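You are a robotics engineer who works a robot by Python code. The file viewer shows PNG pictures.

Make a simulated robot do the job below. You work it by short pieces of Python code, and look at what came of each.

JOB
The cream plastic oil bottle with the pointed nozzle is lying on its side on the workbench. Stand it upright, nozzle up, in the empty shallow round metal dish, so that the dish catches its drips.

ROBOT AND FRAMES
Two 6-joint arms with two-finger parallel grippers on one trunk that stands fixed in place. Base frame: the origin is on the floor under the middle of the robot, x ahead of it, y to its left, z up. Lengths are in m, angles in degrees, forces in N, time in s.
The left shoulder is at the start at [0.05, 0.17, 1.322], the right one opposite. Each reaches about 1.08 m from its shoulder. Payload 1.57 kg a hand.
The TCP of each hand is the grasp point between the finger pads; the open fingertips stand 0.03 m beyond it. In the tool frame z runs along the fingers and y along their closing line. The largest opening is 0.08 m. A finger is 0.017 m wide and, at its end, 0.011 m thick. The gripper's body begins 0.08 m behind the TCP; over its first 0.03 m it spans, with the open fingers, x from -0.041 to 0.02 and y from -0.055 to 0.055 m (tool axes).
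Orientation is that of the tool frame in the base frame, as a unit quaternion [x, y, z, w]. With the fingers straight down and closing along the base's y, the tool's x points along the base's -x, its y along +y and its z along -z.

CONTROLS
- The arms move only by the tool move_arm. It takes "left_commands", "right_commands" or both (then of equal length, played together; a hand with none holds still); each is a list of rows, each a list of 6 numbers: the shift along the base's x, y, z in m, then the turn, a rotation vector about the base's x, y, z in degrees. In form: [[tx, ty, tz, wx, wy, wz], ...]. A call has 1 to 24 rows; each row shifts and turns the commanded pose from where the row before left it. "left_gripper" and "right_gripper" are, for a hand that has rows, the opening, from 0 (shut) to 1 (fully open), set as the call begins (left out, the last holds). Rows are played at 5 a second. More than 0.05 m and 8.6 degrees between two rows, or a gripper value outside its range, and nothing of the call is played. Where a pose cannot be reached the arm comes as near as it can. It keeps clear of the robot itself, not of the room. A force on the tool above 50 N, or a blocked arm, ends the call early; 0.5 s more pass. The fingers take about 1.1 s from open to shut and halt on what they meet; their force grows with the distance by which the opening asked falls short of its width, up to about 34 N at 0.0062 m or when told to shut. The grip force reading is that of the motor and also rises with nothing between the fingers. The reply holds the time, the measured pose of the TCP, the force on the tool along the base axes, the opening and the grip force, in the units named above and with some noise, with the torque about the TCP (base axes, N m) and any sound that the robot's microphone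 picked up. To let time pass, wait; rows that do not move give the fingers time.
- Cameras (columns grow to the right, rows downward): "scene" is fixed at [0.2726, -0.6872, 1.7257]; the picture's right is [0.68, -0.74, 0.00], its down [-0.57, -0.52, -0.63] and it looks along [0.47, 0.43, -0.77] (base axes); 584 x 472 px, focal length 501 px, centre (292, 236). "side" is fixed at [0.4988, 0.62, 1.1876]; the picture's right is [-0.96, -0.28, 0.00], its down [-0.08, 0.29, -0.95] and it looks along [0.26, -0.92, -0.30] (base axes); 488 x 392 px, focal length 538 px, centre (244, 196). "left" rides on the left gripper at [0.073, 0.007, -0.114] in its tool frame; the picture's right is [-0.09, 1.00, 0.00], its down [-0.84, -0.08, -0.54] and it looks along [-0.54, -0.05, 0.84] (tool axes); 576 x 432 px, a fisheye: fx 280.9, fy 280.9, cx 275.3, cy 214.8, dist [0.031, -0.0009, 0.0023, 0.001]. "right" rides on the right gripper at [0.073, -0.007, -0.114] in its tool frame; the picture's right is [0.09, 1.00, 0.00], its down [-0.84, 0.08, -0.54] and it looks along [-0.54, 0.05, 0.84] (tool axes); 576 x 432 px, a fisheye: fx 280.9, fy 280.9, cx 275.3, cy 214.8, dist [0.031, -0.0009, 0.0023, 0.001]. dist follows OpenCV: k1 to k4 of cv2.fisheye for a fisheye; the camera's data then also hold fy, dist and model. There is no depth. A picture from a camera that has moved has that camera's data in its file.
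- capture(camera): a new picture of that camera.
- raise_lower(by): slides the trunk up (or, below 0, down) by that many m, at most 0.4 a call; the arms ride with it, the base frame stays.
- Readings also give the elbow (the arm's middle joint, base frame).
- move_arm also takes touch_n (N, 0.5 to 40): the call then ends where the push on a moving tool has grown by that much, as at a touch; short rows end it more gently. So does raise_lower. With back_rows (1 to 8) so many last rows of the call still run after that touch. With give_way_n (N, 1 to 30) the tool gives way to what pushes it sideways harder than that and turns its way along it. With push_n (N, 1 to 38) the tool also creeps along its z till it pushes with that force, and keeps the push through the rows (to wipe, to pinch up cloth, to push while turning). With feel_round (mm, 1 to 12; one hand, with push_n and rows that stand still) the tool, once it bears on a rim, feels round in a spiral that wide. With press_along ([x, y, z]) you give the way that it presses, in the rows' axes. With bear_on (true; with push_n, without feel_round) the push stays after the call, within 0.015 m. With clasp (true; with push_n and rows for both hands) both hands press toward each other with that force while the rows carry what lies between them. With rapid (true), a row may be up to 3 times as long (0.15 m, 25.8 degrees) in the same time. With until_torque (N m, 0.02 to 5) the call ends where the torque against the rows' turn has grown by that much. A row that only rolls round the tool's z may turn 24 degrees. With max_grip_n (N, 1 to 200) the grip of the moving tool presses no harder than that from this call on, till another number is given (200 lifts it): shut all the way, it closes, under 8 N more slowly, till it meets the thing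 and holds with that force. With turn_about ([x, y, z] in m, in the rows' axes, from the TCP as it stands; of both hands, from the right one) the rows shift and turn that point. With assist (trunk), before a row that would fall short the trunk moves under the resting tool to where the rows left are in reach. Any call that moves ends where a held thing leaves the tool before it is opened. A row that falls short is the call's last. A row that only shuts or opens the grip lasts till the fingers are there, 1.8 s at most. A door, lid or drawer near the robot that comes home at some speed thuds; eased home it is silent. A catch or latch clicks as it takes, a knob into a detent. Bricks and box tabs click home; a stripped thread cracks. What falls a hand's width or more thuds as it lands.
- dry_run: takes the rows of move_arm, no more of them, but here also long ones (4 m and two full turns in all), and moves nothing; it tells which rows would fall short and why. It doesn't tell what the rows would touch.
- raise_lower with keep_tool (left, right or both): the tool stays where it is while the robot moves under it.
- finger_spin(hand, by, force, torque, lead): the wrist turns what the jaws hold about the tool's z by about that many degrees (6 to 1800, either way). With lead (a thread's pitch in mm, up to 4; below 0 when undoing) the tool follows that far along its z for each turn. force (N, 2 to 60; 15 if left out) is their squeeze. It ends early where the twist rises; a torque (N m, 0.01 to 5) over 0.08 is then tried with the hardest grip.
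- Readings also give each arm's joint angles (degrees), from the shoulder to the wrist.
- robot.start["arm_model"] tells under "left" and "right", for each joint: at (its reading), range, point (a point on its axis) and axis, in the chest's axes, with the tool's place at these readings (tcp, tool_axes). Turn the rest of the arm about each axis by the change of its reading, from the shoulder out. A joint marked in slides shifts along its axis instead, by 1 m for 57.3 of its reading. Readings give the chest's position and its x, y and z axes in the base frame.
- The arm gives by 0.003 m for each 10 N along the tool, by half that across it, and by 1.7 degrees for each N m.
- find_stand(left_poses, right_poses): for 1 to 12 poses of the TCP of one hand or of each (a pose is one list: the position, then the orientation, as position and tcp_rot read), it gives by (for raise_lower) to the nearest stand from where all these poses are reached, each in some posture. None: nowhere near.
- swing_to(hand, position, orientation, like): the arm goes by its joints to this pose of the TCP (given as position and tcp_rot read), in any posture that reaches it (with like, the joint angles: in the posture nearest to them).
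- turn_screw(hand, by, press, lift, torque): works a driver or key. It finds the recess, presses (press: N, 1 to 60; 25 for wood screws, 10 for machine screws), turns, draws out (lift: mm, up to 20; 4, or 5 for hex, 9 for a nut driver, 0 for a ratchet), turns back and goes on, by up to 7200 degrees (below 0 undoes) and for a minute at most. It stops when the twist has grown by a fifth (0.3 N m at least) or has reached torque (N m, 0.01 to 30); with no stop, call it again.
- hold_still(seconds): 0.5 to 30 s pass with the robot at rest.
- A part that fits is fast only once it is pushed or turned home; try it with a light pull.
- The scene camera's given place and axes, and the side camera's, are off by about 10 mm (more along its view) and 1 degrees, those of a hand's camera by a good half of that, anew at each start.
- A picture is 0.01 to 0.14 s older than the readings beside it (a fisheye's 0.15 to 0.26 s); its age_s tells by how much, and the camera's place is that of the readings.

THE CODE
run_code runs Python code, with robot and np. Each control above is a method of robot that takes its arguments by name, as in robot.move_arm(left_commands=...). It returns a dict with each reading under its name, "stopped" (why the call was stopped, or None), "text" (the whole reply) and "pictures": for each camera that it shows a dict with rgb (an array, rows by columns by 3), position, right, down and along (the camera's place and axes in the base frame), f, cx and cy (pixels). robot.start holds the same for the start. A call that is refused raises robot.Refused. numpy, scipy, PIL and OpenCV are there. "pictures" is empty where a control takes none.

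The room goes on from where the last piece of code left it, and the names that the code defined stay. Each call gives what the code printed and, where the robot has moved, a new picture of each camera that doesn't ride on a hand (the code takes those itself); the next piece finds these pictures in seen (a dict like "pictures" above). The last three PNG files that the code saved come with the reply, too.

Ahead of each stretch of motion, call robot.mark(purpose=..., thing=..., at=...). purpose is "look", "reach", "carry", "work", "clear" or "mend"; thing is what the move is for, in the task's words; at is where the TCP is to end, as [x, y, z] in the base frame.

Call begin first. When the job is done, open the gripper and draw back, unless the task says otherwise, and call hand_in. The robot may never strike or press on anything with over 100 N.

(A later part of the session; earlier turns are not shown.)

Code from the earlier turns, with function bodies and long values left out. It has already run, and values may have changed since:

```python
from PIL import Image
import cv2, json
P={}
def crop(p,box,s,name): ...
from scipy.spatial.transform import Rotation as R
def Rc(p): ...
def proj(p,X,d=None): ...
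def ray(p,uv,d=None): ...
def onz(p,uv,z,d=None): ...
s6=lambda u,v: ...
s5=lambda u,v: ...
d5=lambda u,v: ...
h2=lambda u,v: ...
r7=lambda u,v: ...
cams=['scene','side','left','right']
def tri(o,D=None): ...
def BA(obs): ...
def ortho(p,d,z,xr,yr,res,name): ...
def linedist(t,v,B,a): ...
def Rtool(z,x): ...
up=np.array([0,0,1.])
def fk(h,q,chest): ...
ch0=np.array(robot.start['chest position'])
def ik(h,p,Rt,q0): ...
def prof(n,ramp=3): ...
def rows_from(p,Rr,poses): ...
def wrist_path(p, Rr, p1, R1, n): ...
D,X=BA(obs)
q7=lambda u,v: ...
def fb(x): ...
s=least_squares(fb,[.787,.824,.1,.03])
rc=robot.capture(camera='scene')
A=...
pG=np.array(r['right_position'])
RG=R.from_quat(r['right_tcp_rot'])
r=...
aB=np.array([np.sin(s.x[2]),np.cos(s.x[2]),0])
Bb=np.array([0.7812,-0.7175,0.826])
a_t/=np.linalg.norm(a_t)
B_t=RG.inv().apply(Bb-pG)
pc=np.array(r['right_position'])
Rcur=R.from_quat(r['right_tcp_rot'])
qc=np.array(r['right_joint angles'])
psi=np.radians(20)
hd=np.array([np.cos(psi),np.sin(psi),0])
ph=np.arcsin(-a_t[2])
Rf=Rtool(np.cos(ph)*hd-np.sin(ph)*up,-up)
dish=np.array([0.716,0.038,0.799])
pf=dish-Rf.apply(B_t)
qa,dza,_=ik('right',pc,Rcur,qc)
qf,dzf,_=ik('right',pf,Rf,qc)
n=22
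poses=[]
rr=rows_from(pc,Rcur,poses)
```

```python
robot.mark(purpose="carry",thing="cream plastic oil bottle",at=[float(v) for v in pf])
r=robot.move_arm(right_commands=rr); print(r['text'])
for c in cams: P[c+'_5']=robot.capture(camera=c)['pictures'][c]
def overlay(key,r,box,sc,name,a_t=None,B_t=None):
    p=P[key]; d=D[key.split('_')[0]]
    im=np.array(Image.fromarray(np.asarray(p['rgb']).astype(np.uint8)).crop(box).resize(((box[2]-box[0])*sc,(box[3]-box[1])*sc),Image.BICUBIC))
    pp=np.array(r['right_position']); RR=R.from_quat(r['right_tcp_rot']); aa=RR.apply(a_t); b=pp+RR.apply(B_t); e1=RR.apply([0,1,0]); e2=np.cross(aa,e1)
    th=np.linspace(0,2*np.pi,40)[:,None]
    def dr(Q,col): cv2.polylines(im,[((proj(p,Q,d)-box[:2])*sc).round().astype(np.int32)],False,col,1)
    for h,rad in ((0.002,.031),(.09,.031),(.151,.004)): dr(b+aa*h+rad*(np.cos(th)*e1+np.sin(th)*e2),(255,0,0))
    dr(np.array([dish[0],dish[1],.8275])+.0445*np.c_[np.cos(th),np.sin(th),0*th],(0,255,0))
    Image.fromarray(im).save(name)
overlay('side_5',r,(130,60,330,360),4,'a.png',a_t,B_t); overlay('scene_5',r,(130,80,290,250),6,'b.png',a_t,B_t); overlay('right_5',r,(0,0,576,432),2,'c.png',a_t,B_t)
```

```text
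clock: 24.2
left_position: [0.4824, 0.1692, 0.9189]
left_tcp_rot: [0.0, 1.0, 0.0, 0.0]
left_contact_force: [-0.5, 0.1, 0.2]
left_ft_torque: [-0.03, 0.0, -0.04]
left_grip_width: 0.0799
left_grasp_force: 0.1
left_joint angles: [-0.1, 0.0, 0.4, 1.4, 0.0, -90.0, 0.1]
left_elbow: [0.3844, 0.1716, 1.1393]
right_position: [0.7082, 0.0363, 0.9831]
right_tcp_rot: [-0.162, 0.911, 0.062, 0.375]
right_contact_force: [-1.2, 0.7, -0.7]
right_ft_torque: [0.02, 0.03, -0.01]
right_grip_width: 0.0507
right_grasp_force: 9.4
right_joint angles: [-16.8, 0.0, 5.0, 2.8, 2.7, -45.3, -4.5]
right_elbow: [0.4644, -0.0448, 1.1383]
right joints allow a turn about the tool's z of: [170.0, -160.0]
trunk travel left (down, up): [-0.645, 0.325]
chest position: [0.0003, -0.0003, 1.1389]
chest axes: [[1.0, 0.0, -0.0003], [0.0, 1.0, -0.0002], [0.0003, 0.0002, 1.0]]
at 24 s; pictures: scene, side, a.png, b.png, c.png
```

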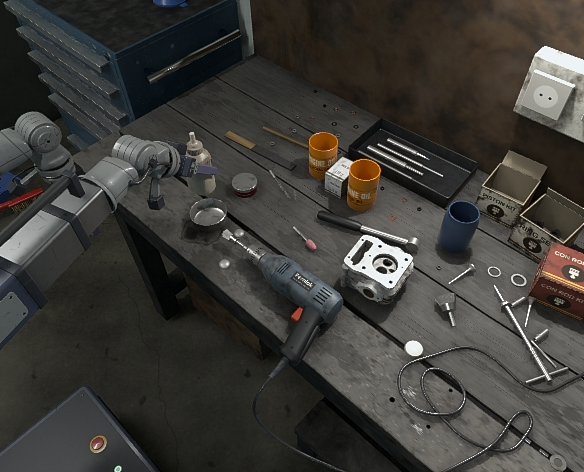

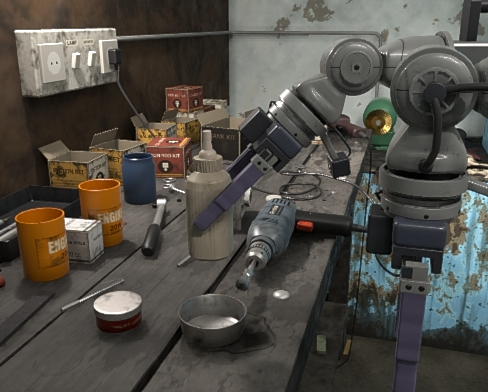

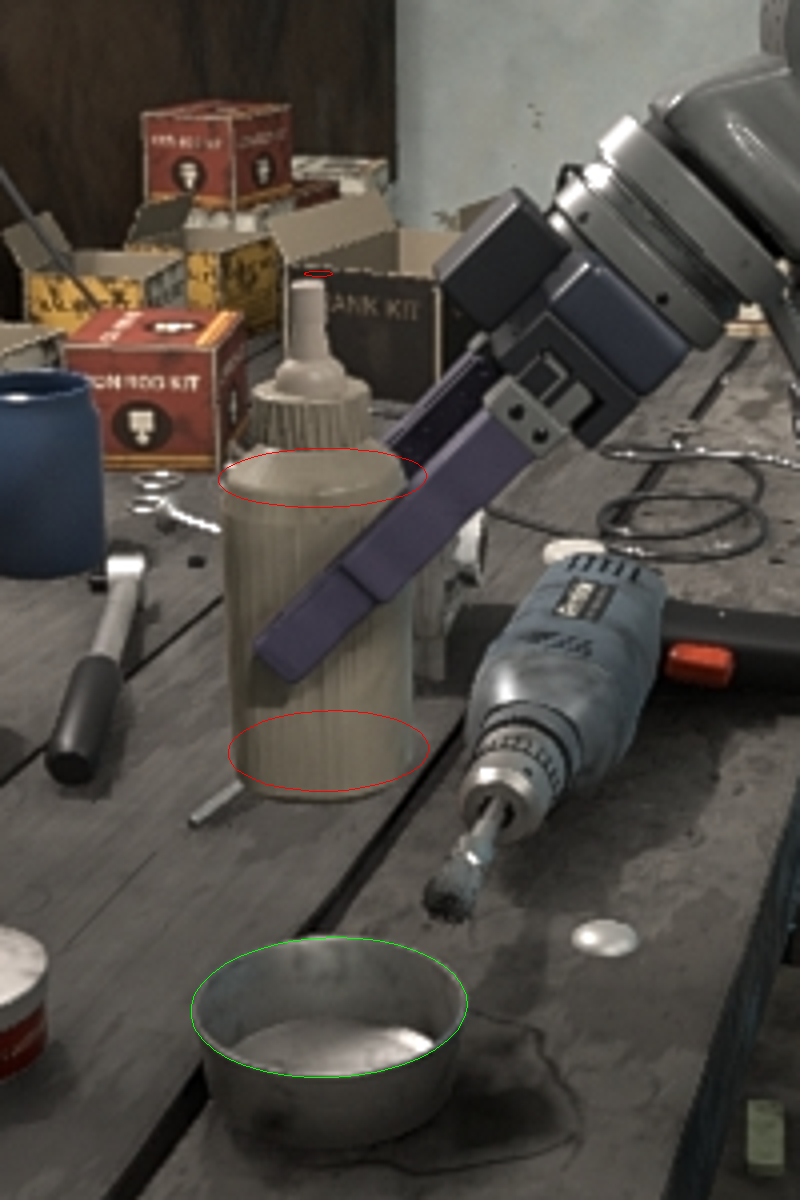

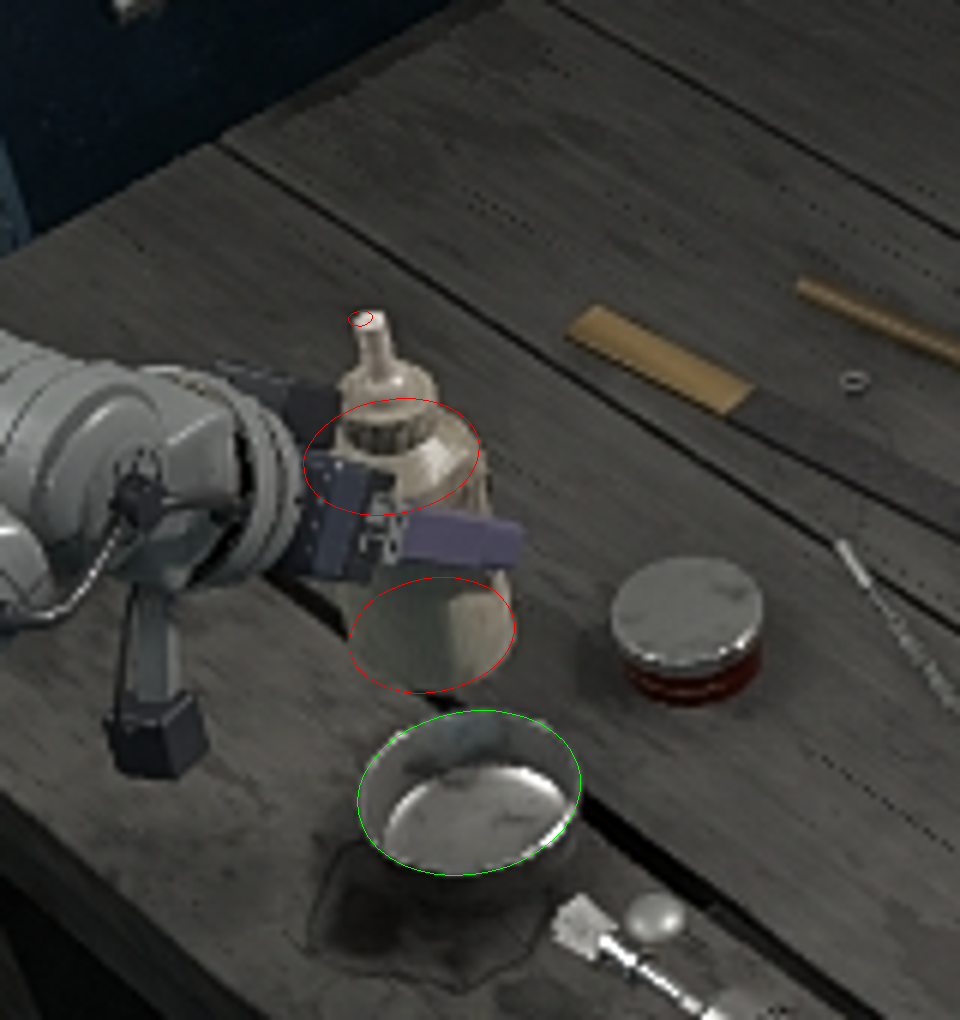

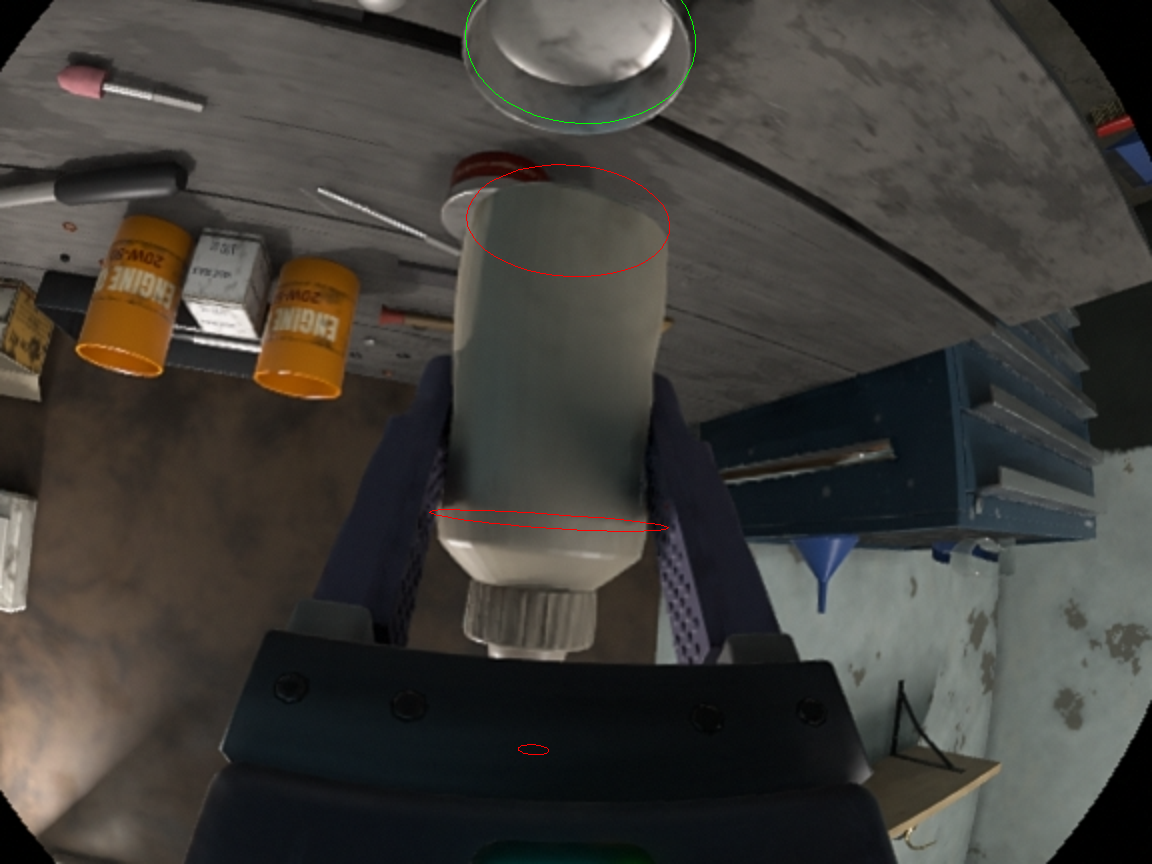

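```python
r=robot.raise_lower(by=-0.09); print(r['right_position'],r['right_contact_force'],r['stopped'])
if r['stopped'] is None:
    r=robot.raise_lower(by=-0.028,touch_n=3.0); print(r['text'])
for c in cams: P[c+'_6']=robot.capture(camera=c)['pictures'][c]
crop(P['side_6'],(130,150,330,370),5,'a.png'); crop(P['scene_6'],(140,130,280,270),6,'b.png'); crop(P['right_6'],(0,0,576,432),2,'c.png')
```

```text
[0.7097, 0.0359, 0.8933] [-0.7, -0.8, -1.4] None
clock: 27.9
left_position: [0.4817, 0.1703, 0.8062]
left_tcp_rot: [0.0, 1.0, 0.0, 0.0]
left_contact_force: [0.3, -0.1, 0.1]
left_ft_torque: [0.01, 0.01, -0.02]
left_grip_width: 0.0799
left_grasp_force: 0.1
left_joint angles: [0.0, 0.0, 0.5, 1.4, 0.0, -90.0, 0.0]
left_elbow: [0.3825, 0.1688, 1.0315]
right_position: [0.7086, 0.0363, 0.8728]
right_tcp_rot: [-0.162, 0.91, 0.062, 0.376]
right_contact_force: [-0.4, 0.4, 1.6]
right_ft_torque: [0.01, -0.04, 0.02]
right_grip_width: 0.0507
right_grasp_force: 9.6
right_joint angles: [-16.8, 0.0, 5.0, 2.8, 2.6, -45.2, -4.5]
right_elbow: [0.4682, -0.0438, 1.03]
trunk travel left (down, up): [-0.534, 0.436]
chest position: [-0.0007, 0.001, 1.0277]
chest axes: [[1.0, 0.0, -0.0001], [0.0, 1.0, -0.0002], [0.0001, 0.0002, 1.0]]
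stopped: the force on the tool changed by as much as was asked; the commanded pose is now the measured one
at 28 s; pictures: scene, side, a.png, b.png, c.png
```

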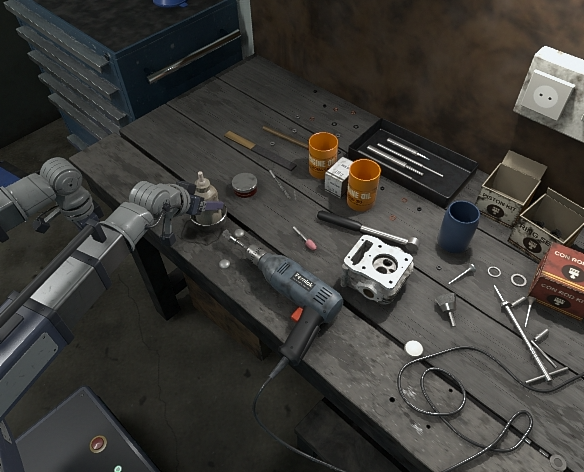

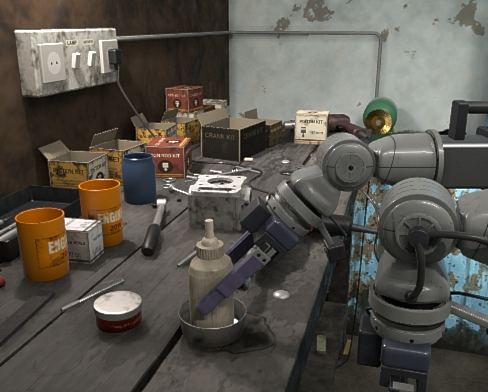

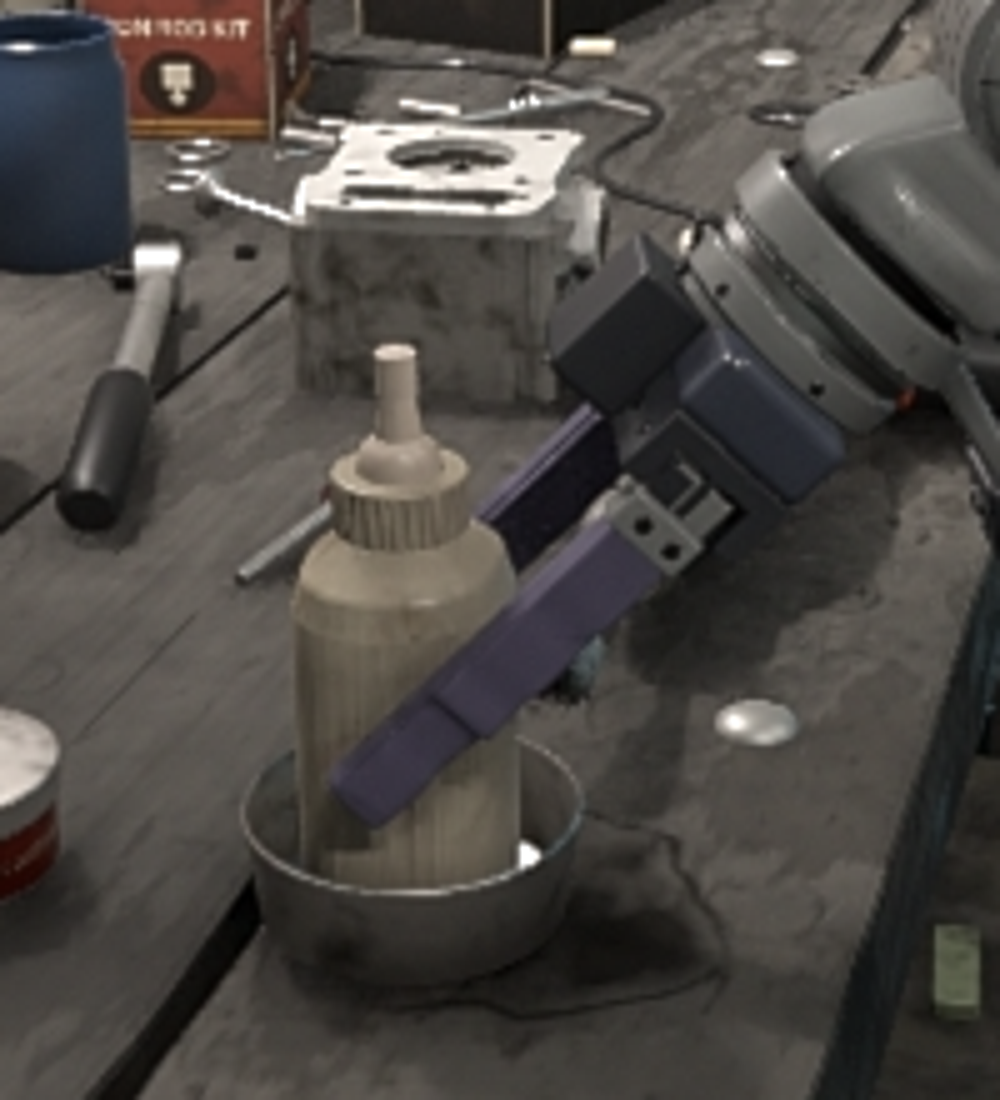

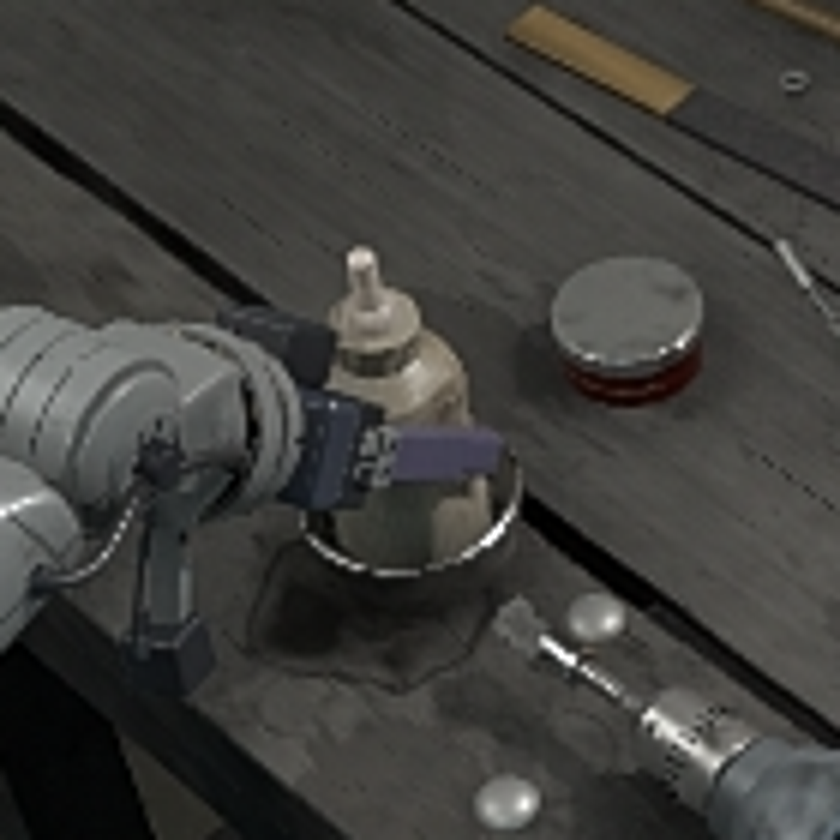

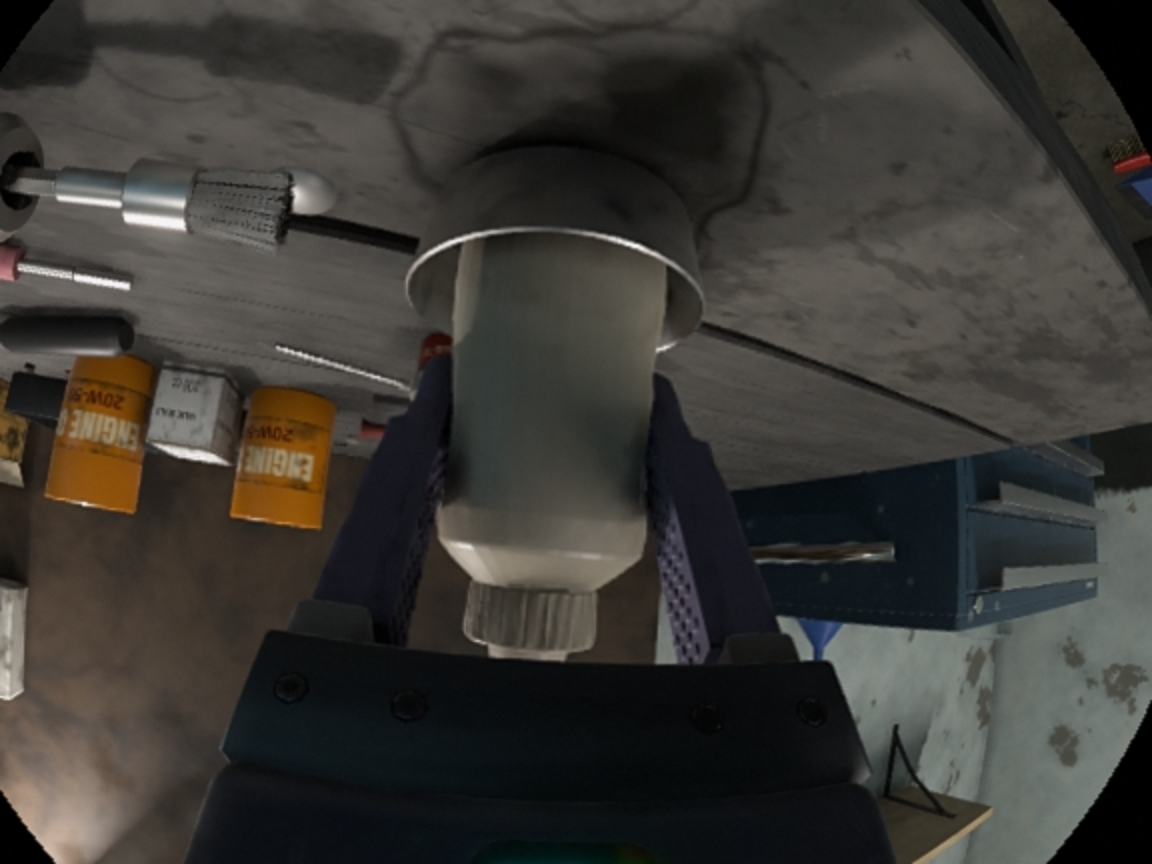

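```python
robot.mark(purpose="clear",thing="cream plastic oil bottle",at=[0.709,0.036,1.07])
r=robot.move_arm(right_commands=[[0,0,0,0,0,0]],right_gripper=1.0); print(r['right_position'],r['right_grip_width'],r['right_mean force'],r['stopped'])
if r['right_grip_width']>0.075:
    r=robot.raise_lower(by=0.20); print(r['text'])
for c in cams: P[c+'_7']=robot.capture(camera=c)['pictures'][c]
crop(P['side_7'],(130,150,330,370),5,'a.png'); crop(P['scene_7'],(380,290,584,472),5,'b.png')
df=np.abs(cv2.GaussianBlur(np.asarray(P['scene_7']['rgb']).astype(np.float32),(3,3),0)-cv2.GaussianBlur(np.asarray(P['scene']['rgb']).astype(np.float32),(3,3),0))
Image.fromarray(np.clip(df*4,0,255).astype(np.uint8)).resize((1168,944)).save('c.png')
```

```text
[0.7091, 0.0363, 0.8732] 0.0799 [0.02, -0.19, 0.39] None
clock: 31.9
left_position: [0.4819, 0.1708, 1.0102]
left_tcp_rot: [0.0, 1.0, 0.0, 0.0]
left_contact_force: [-0.3, -0.1, 0.4]
left_ft_torque: [0.01, 0.0, -0.01]
left_grip_width: 0.0799
left_grasp_force: 0.1
left_joint angles: [0.0, 0.0, 0.4, 1.4, 0.0, -90.0, 0.0]
left_elbow: [0.378, 0.1683, 1.2285]
right_position: [0.7088, 0.0359, 1.0721]
right_tcp_rot: [-0.162, 0.911, 0.061, 0.375]
right_contact_force: [0.0, -0.1, -0.9]
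right_ft_torque: [-0.01, 0.0, 0.0]
right_grip_width: 0.0799
right_grasp_force: 0.1
right_joint angles: [-16.7, 0.0, 5.0, 2.8, 2.7, -45.4, -4.6]
right_elbow: [0.4681, -0.0458, 1.2285]
trunk travel left (down, up): [-0.734, 0.236]
chest position: [-0.0, -0.0001, 1.229]
chest axes: [[1.0, 0.0, -0.0002], [0.0, 1.0, -0.0002], [0.0002, 0.0002, 1.0]]
at 32 s; pictures: scene, side, a.png, b.png, c.png
```

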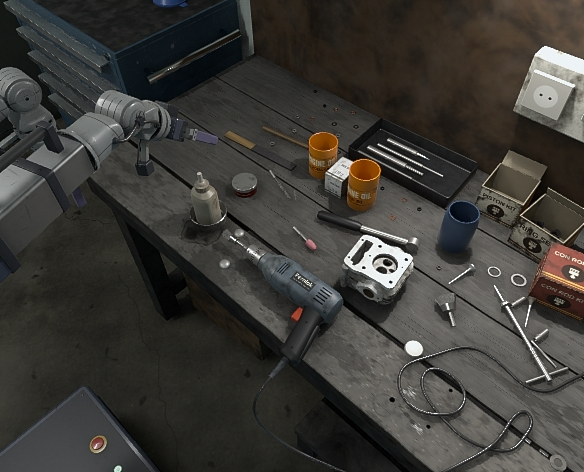

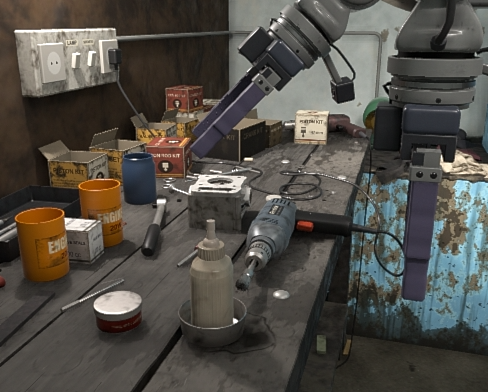

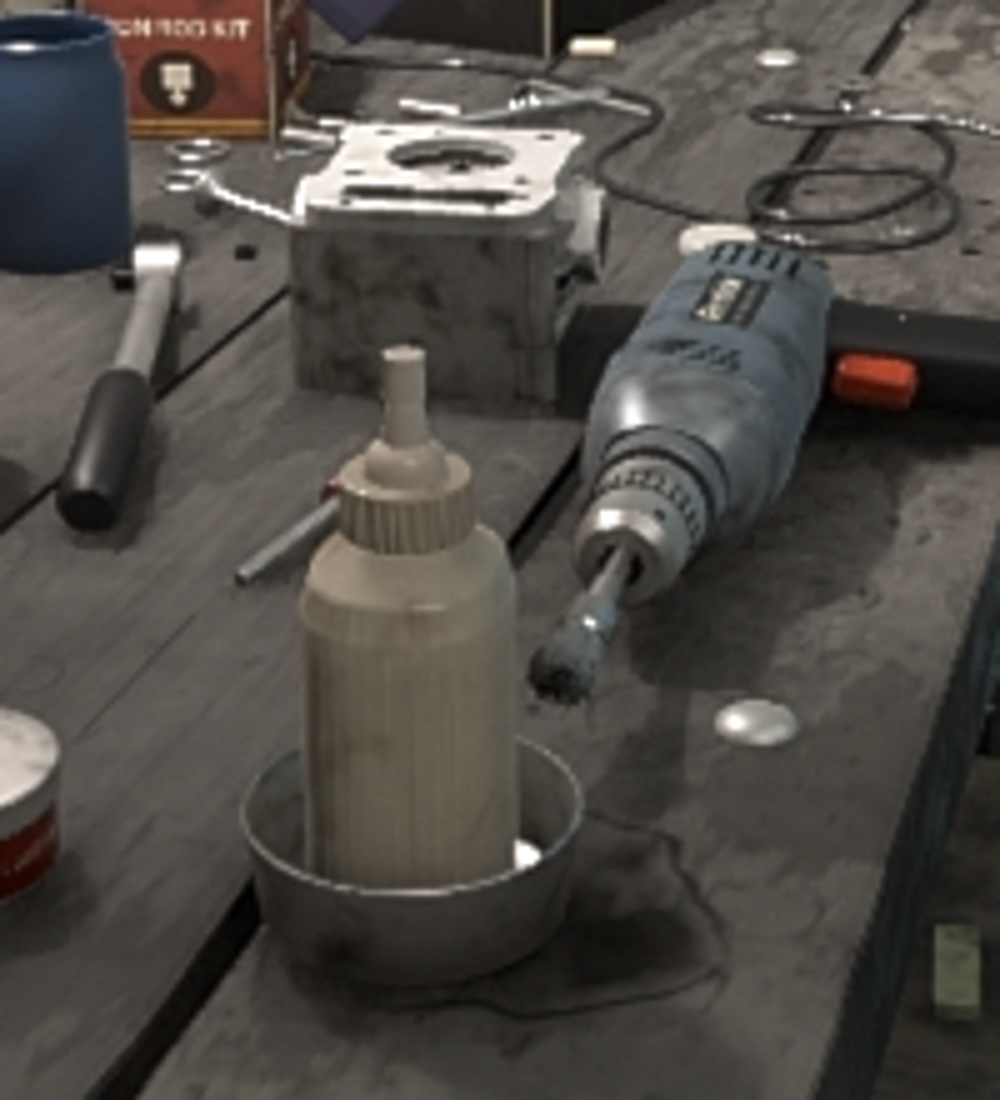

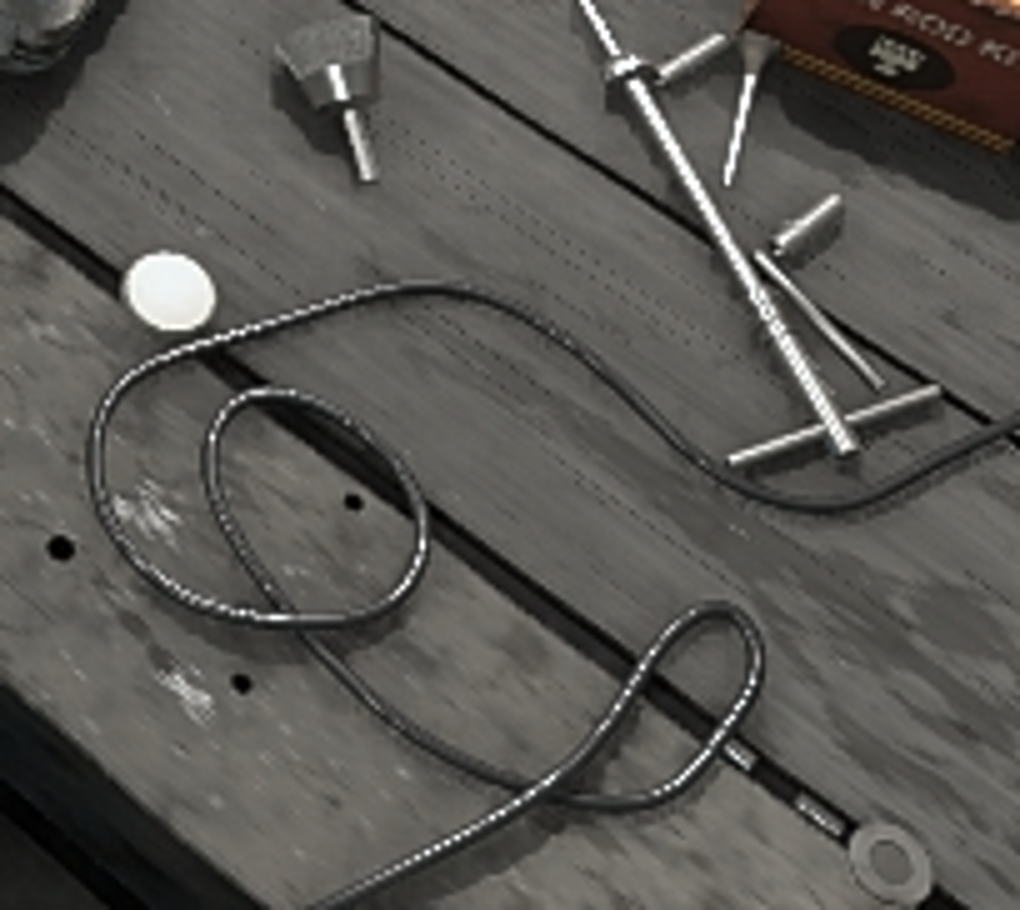

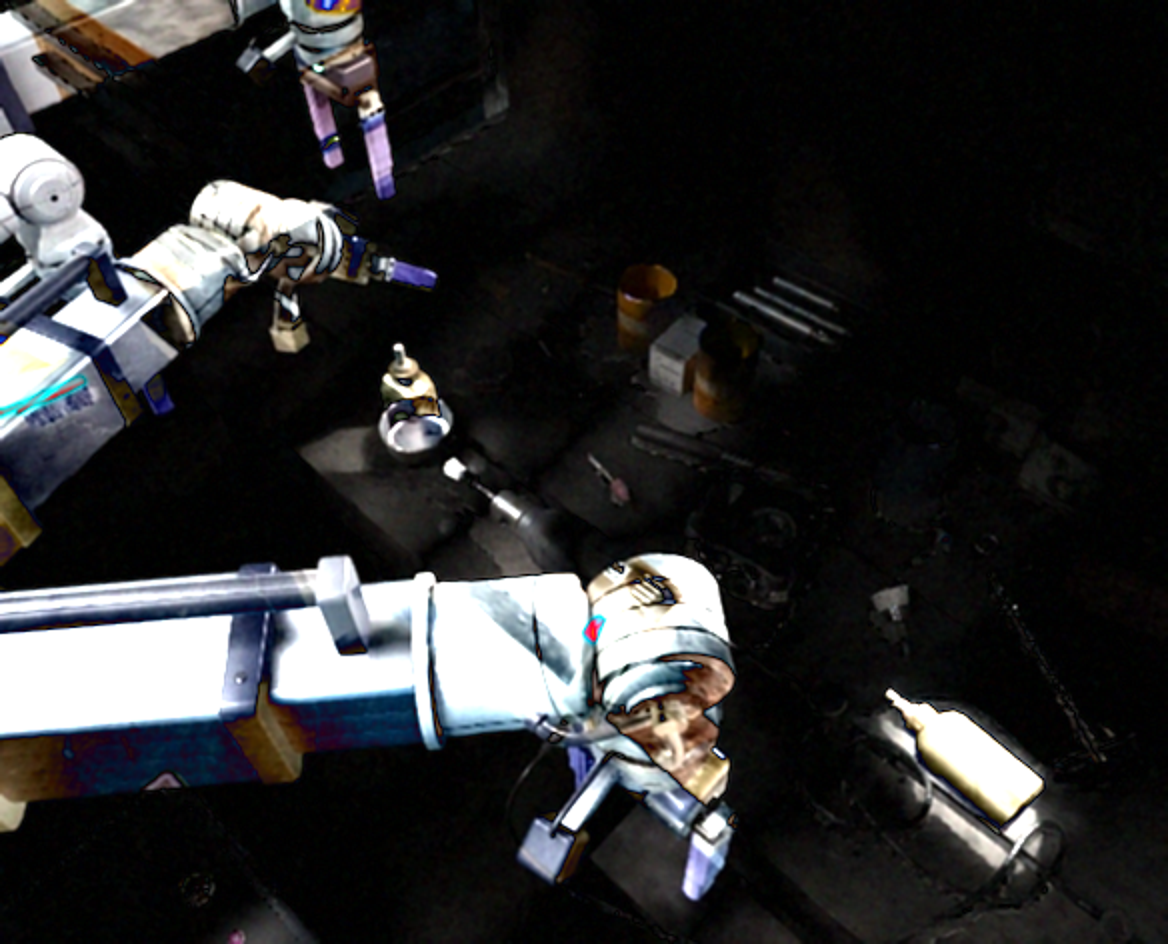

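```python
crop(P['scene_7'],(165,155,255,245),9,'a.png'); crop(P['left_7'],(0,0,576,432),2,'b.png'); crop(P['right_7'],(0,0,576,432),2,'c.png')
```

```text
at 32 s; pictures: a.png, b.png, c.png
```

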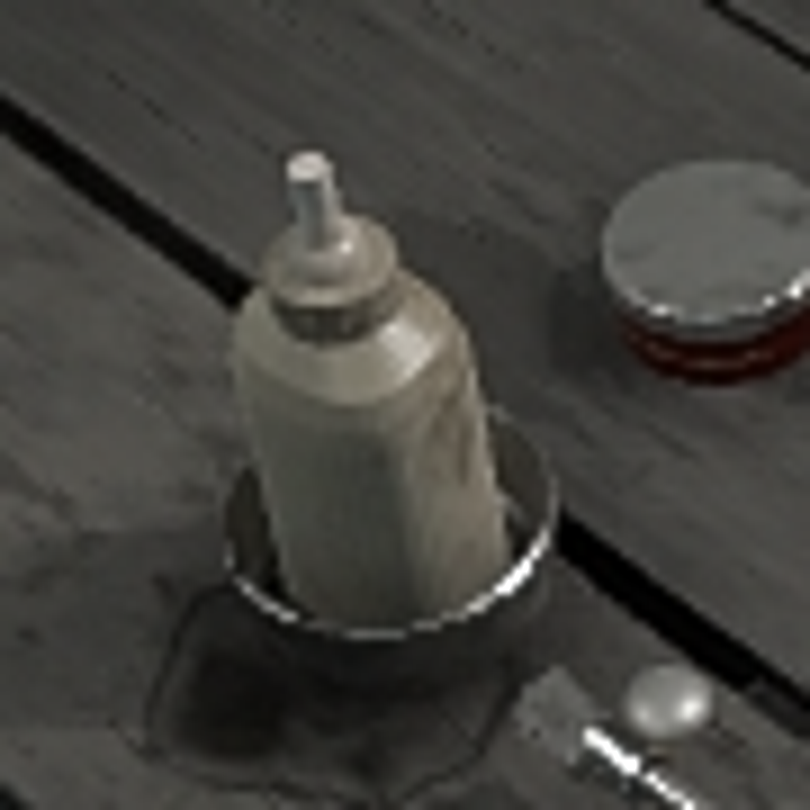

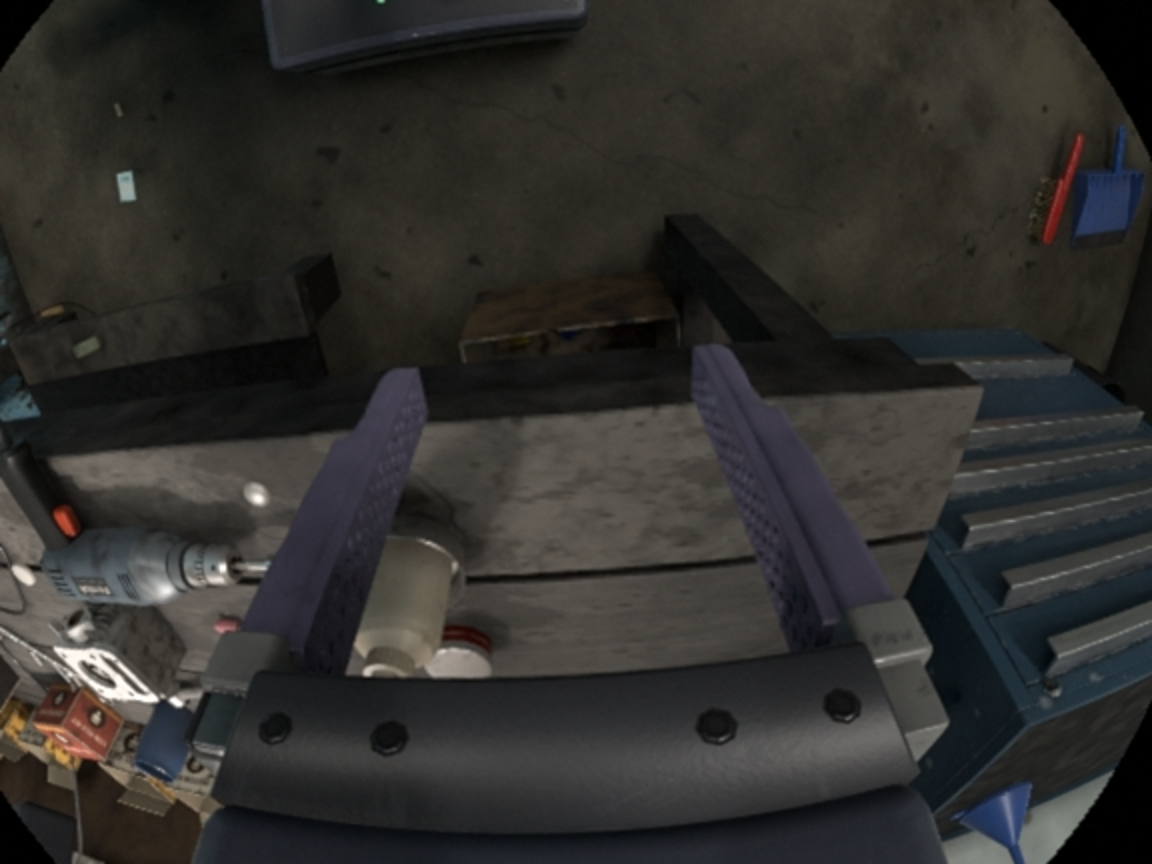

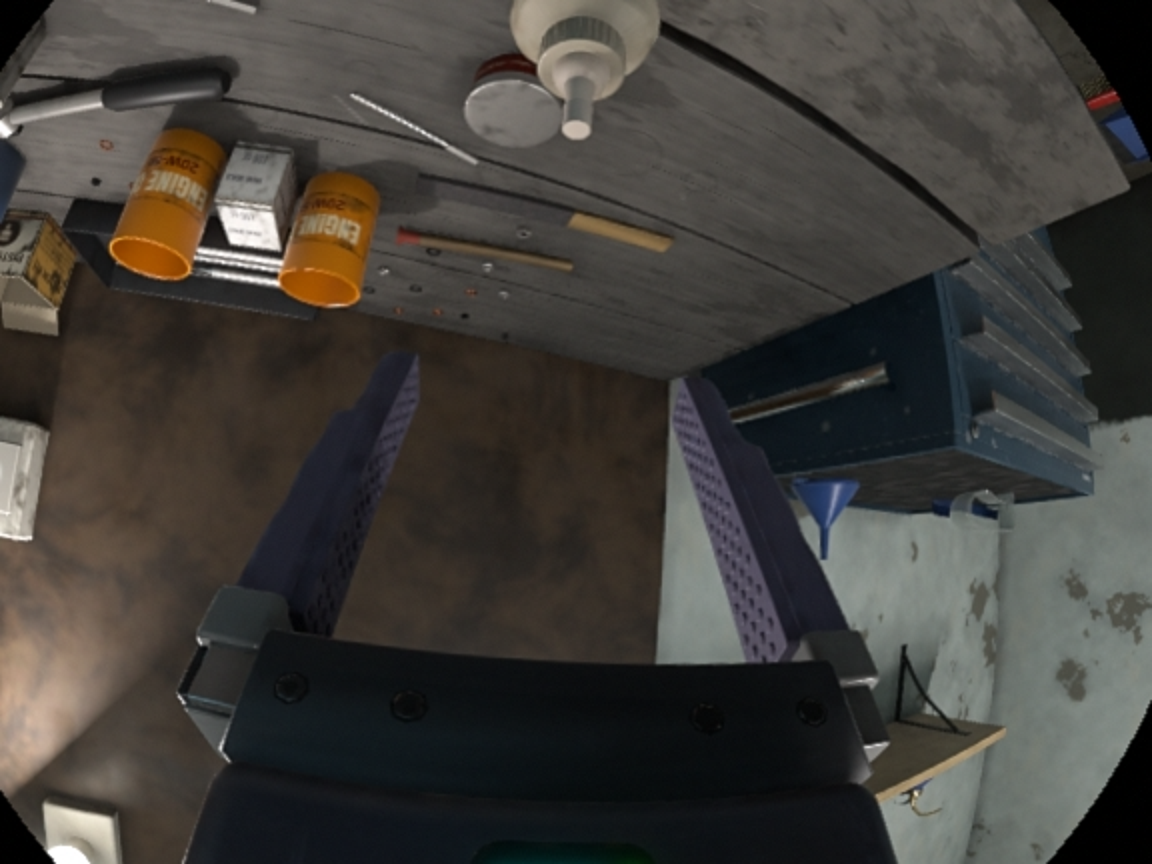

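Request:
hand_in()

```text
Handed in.
```

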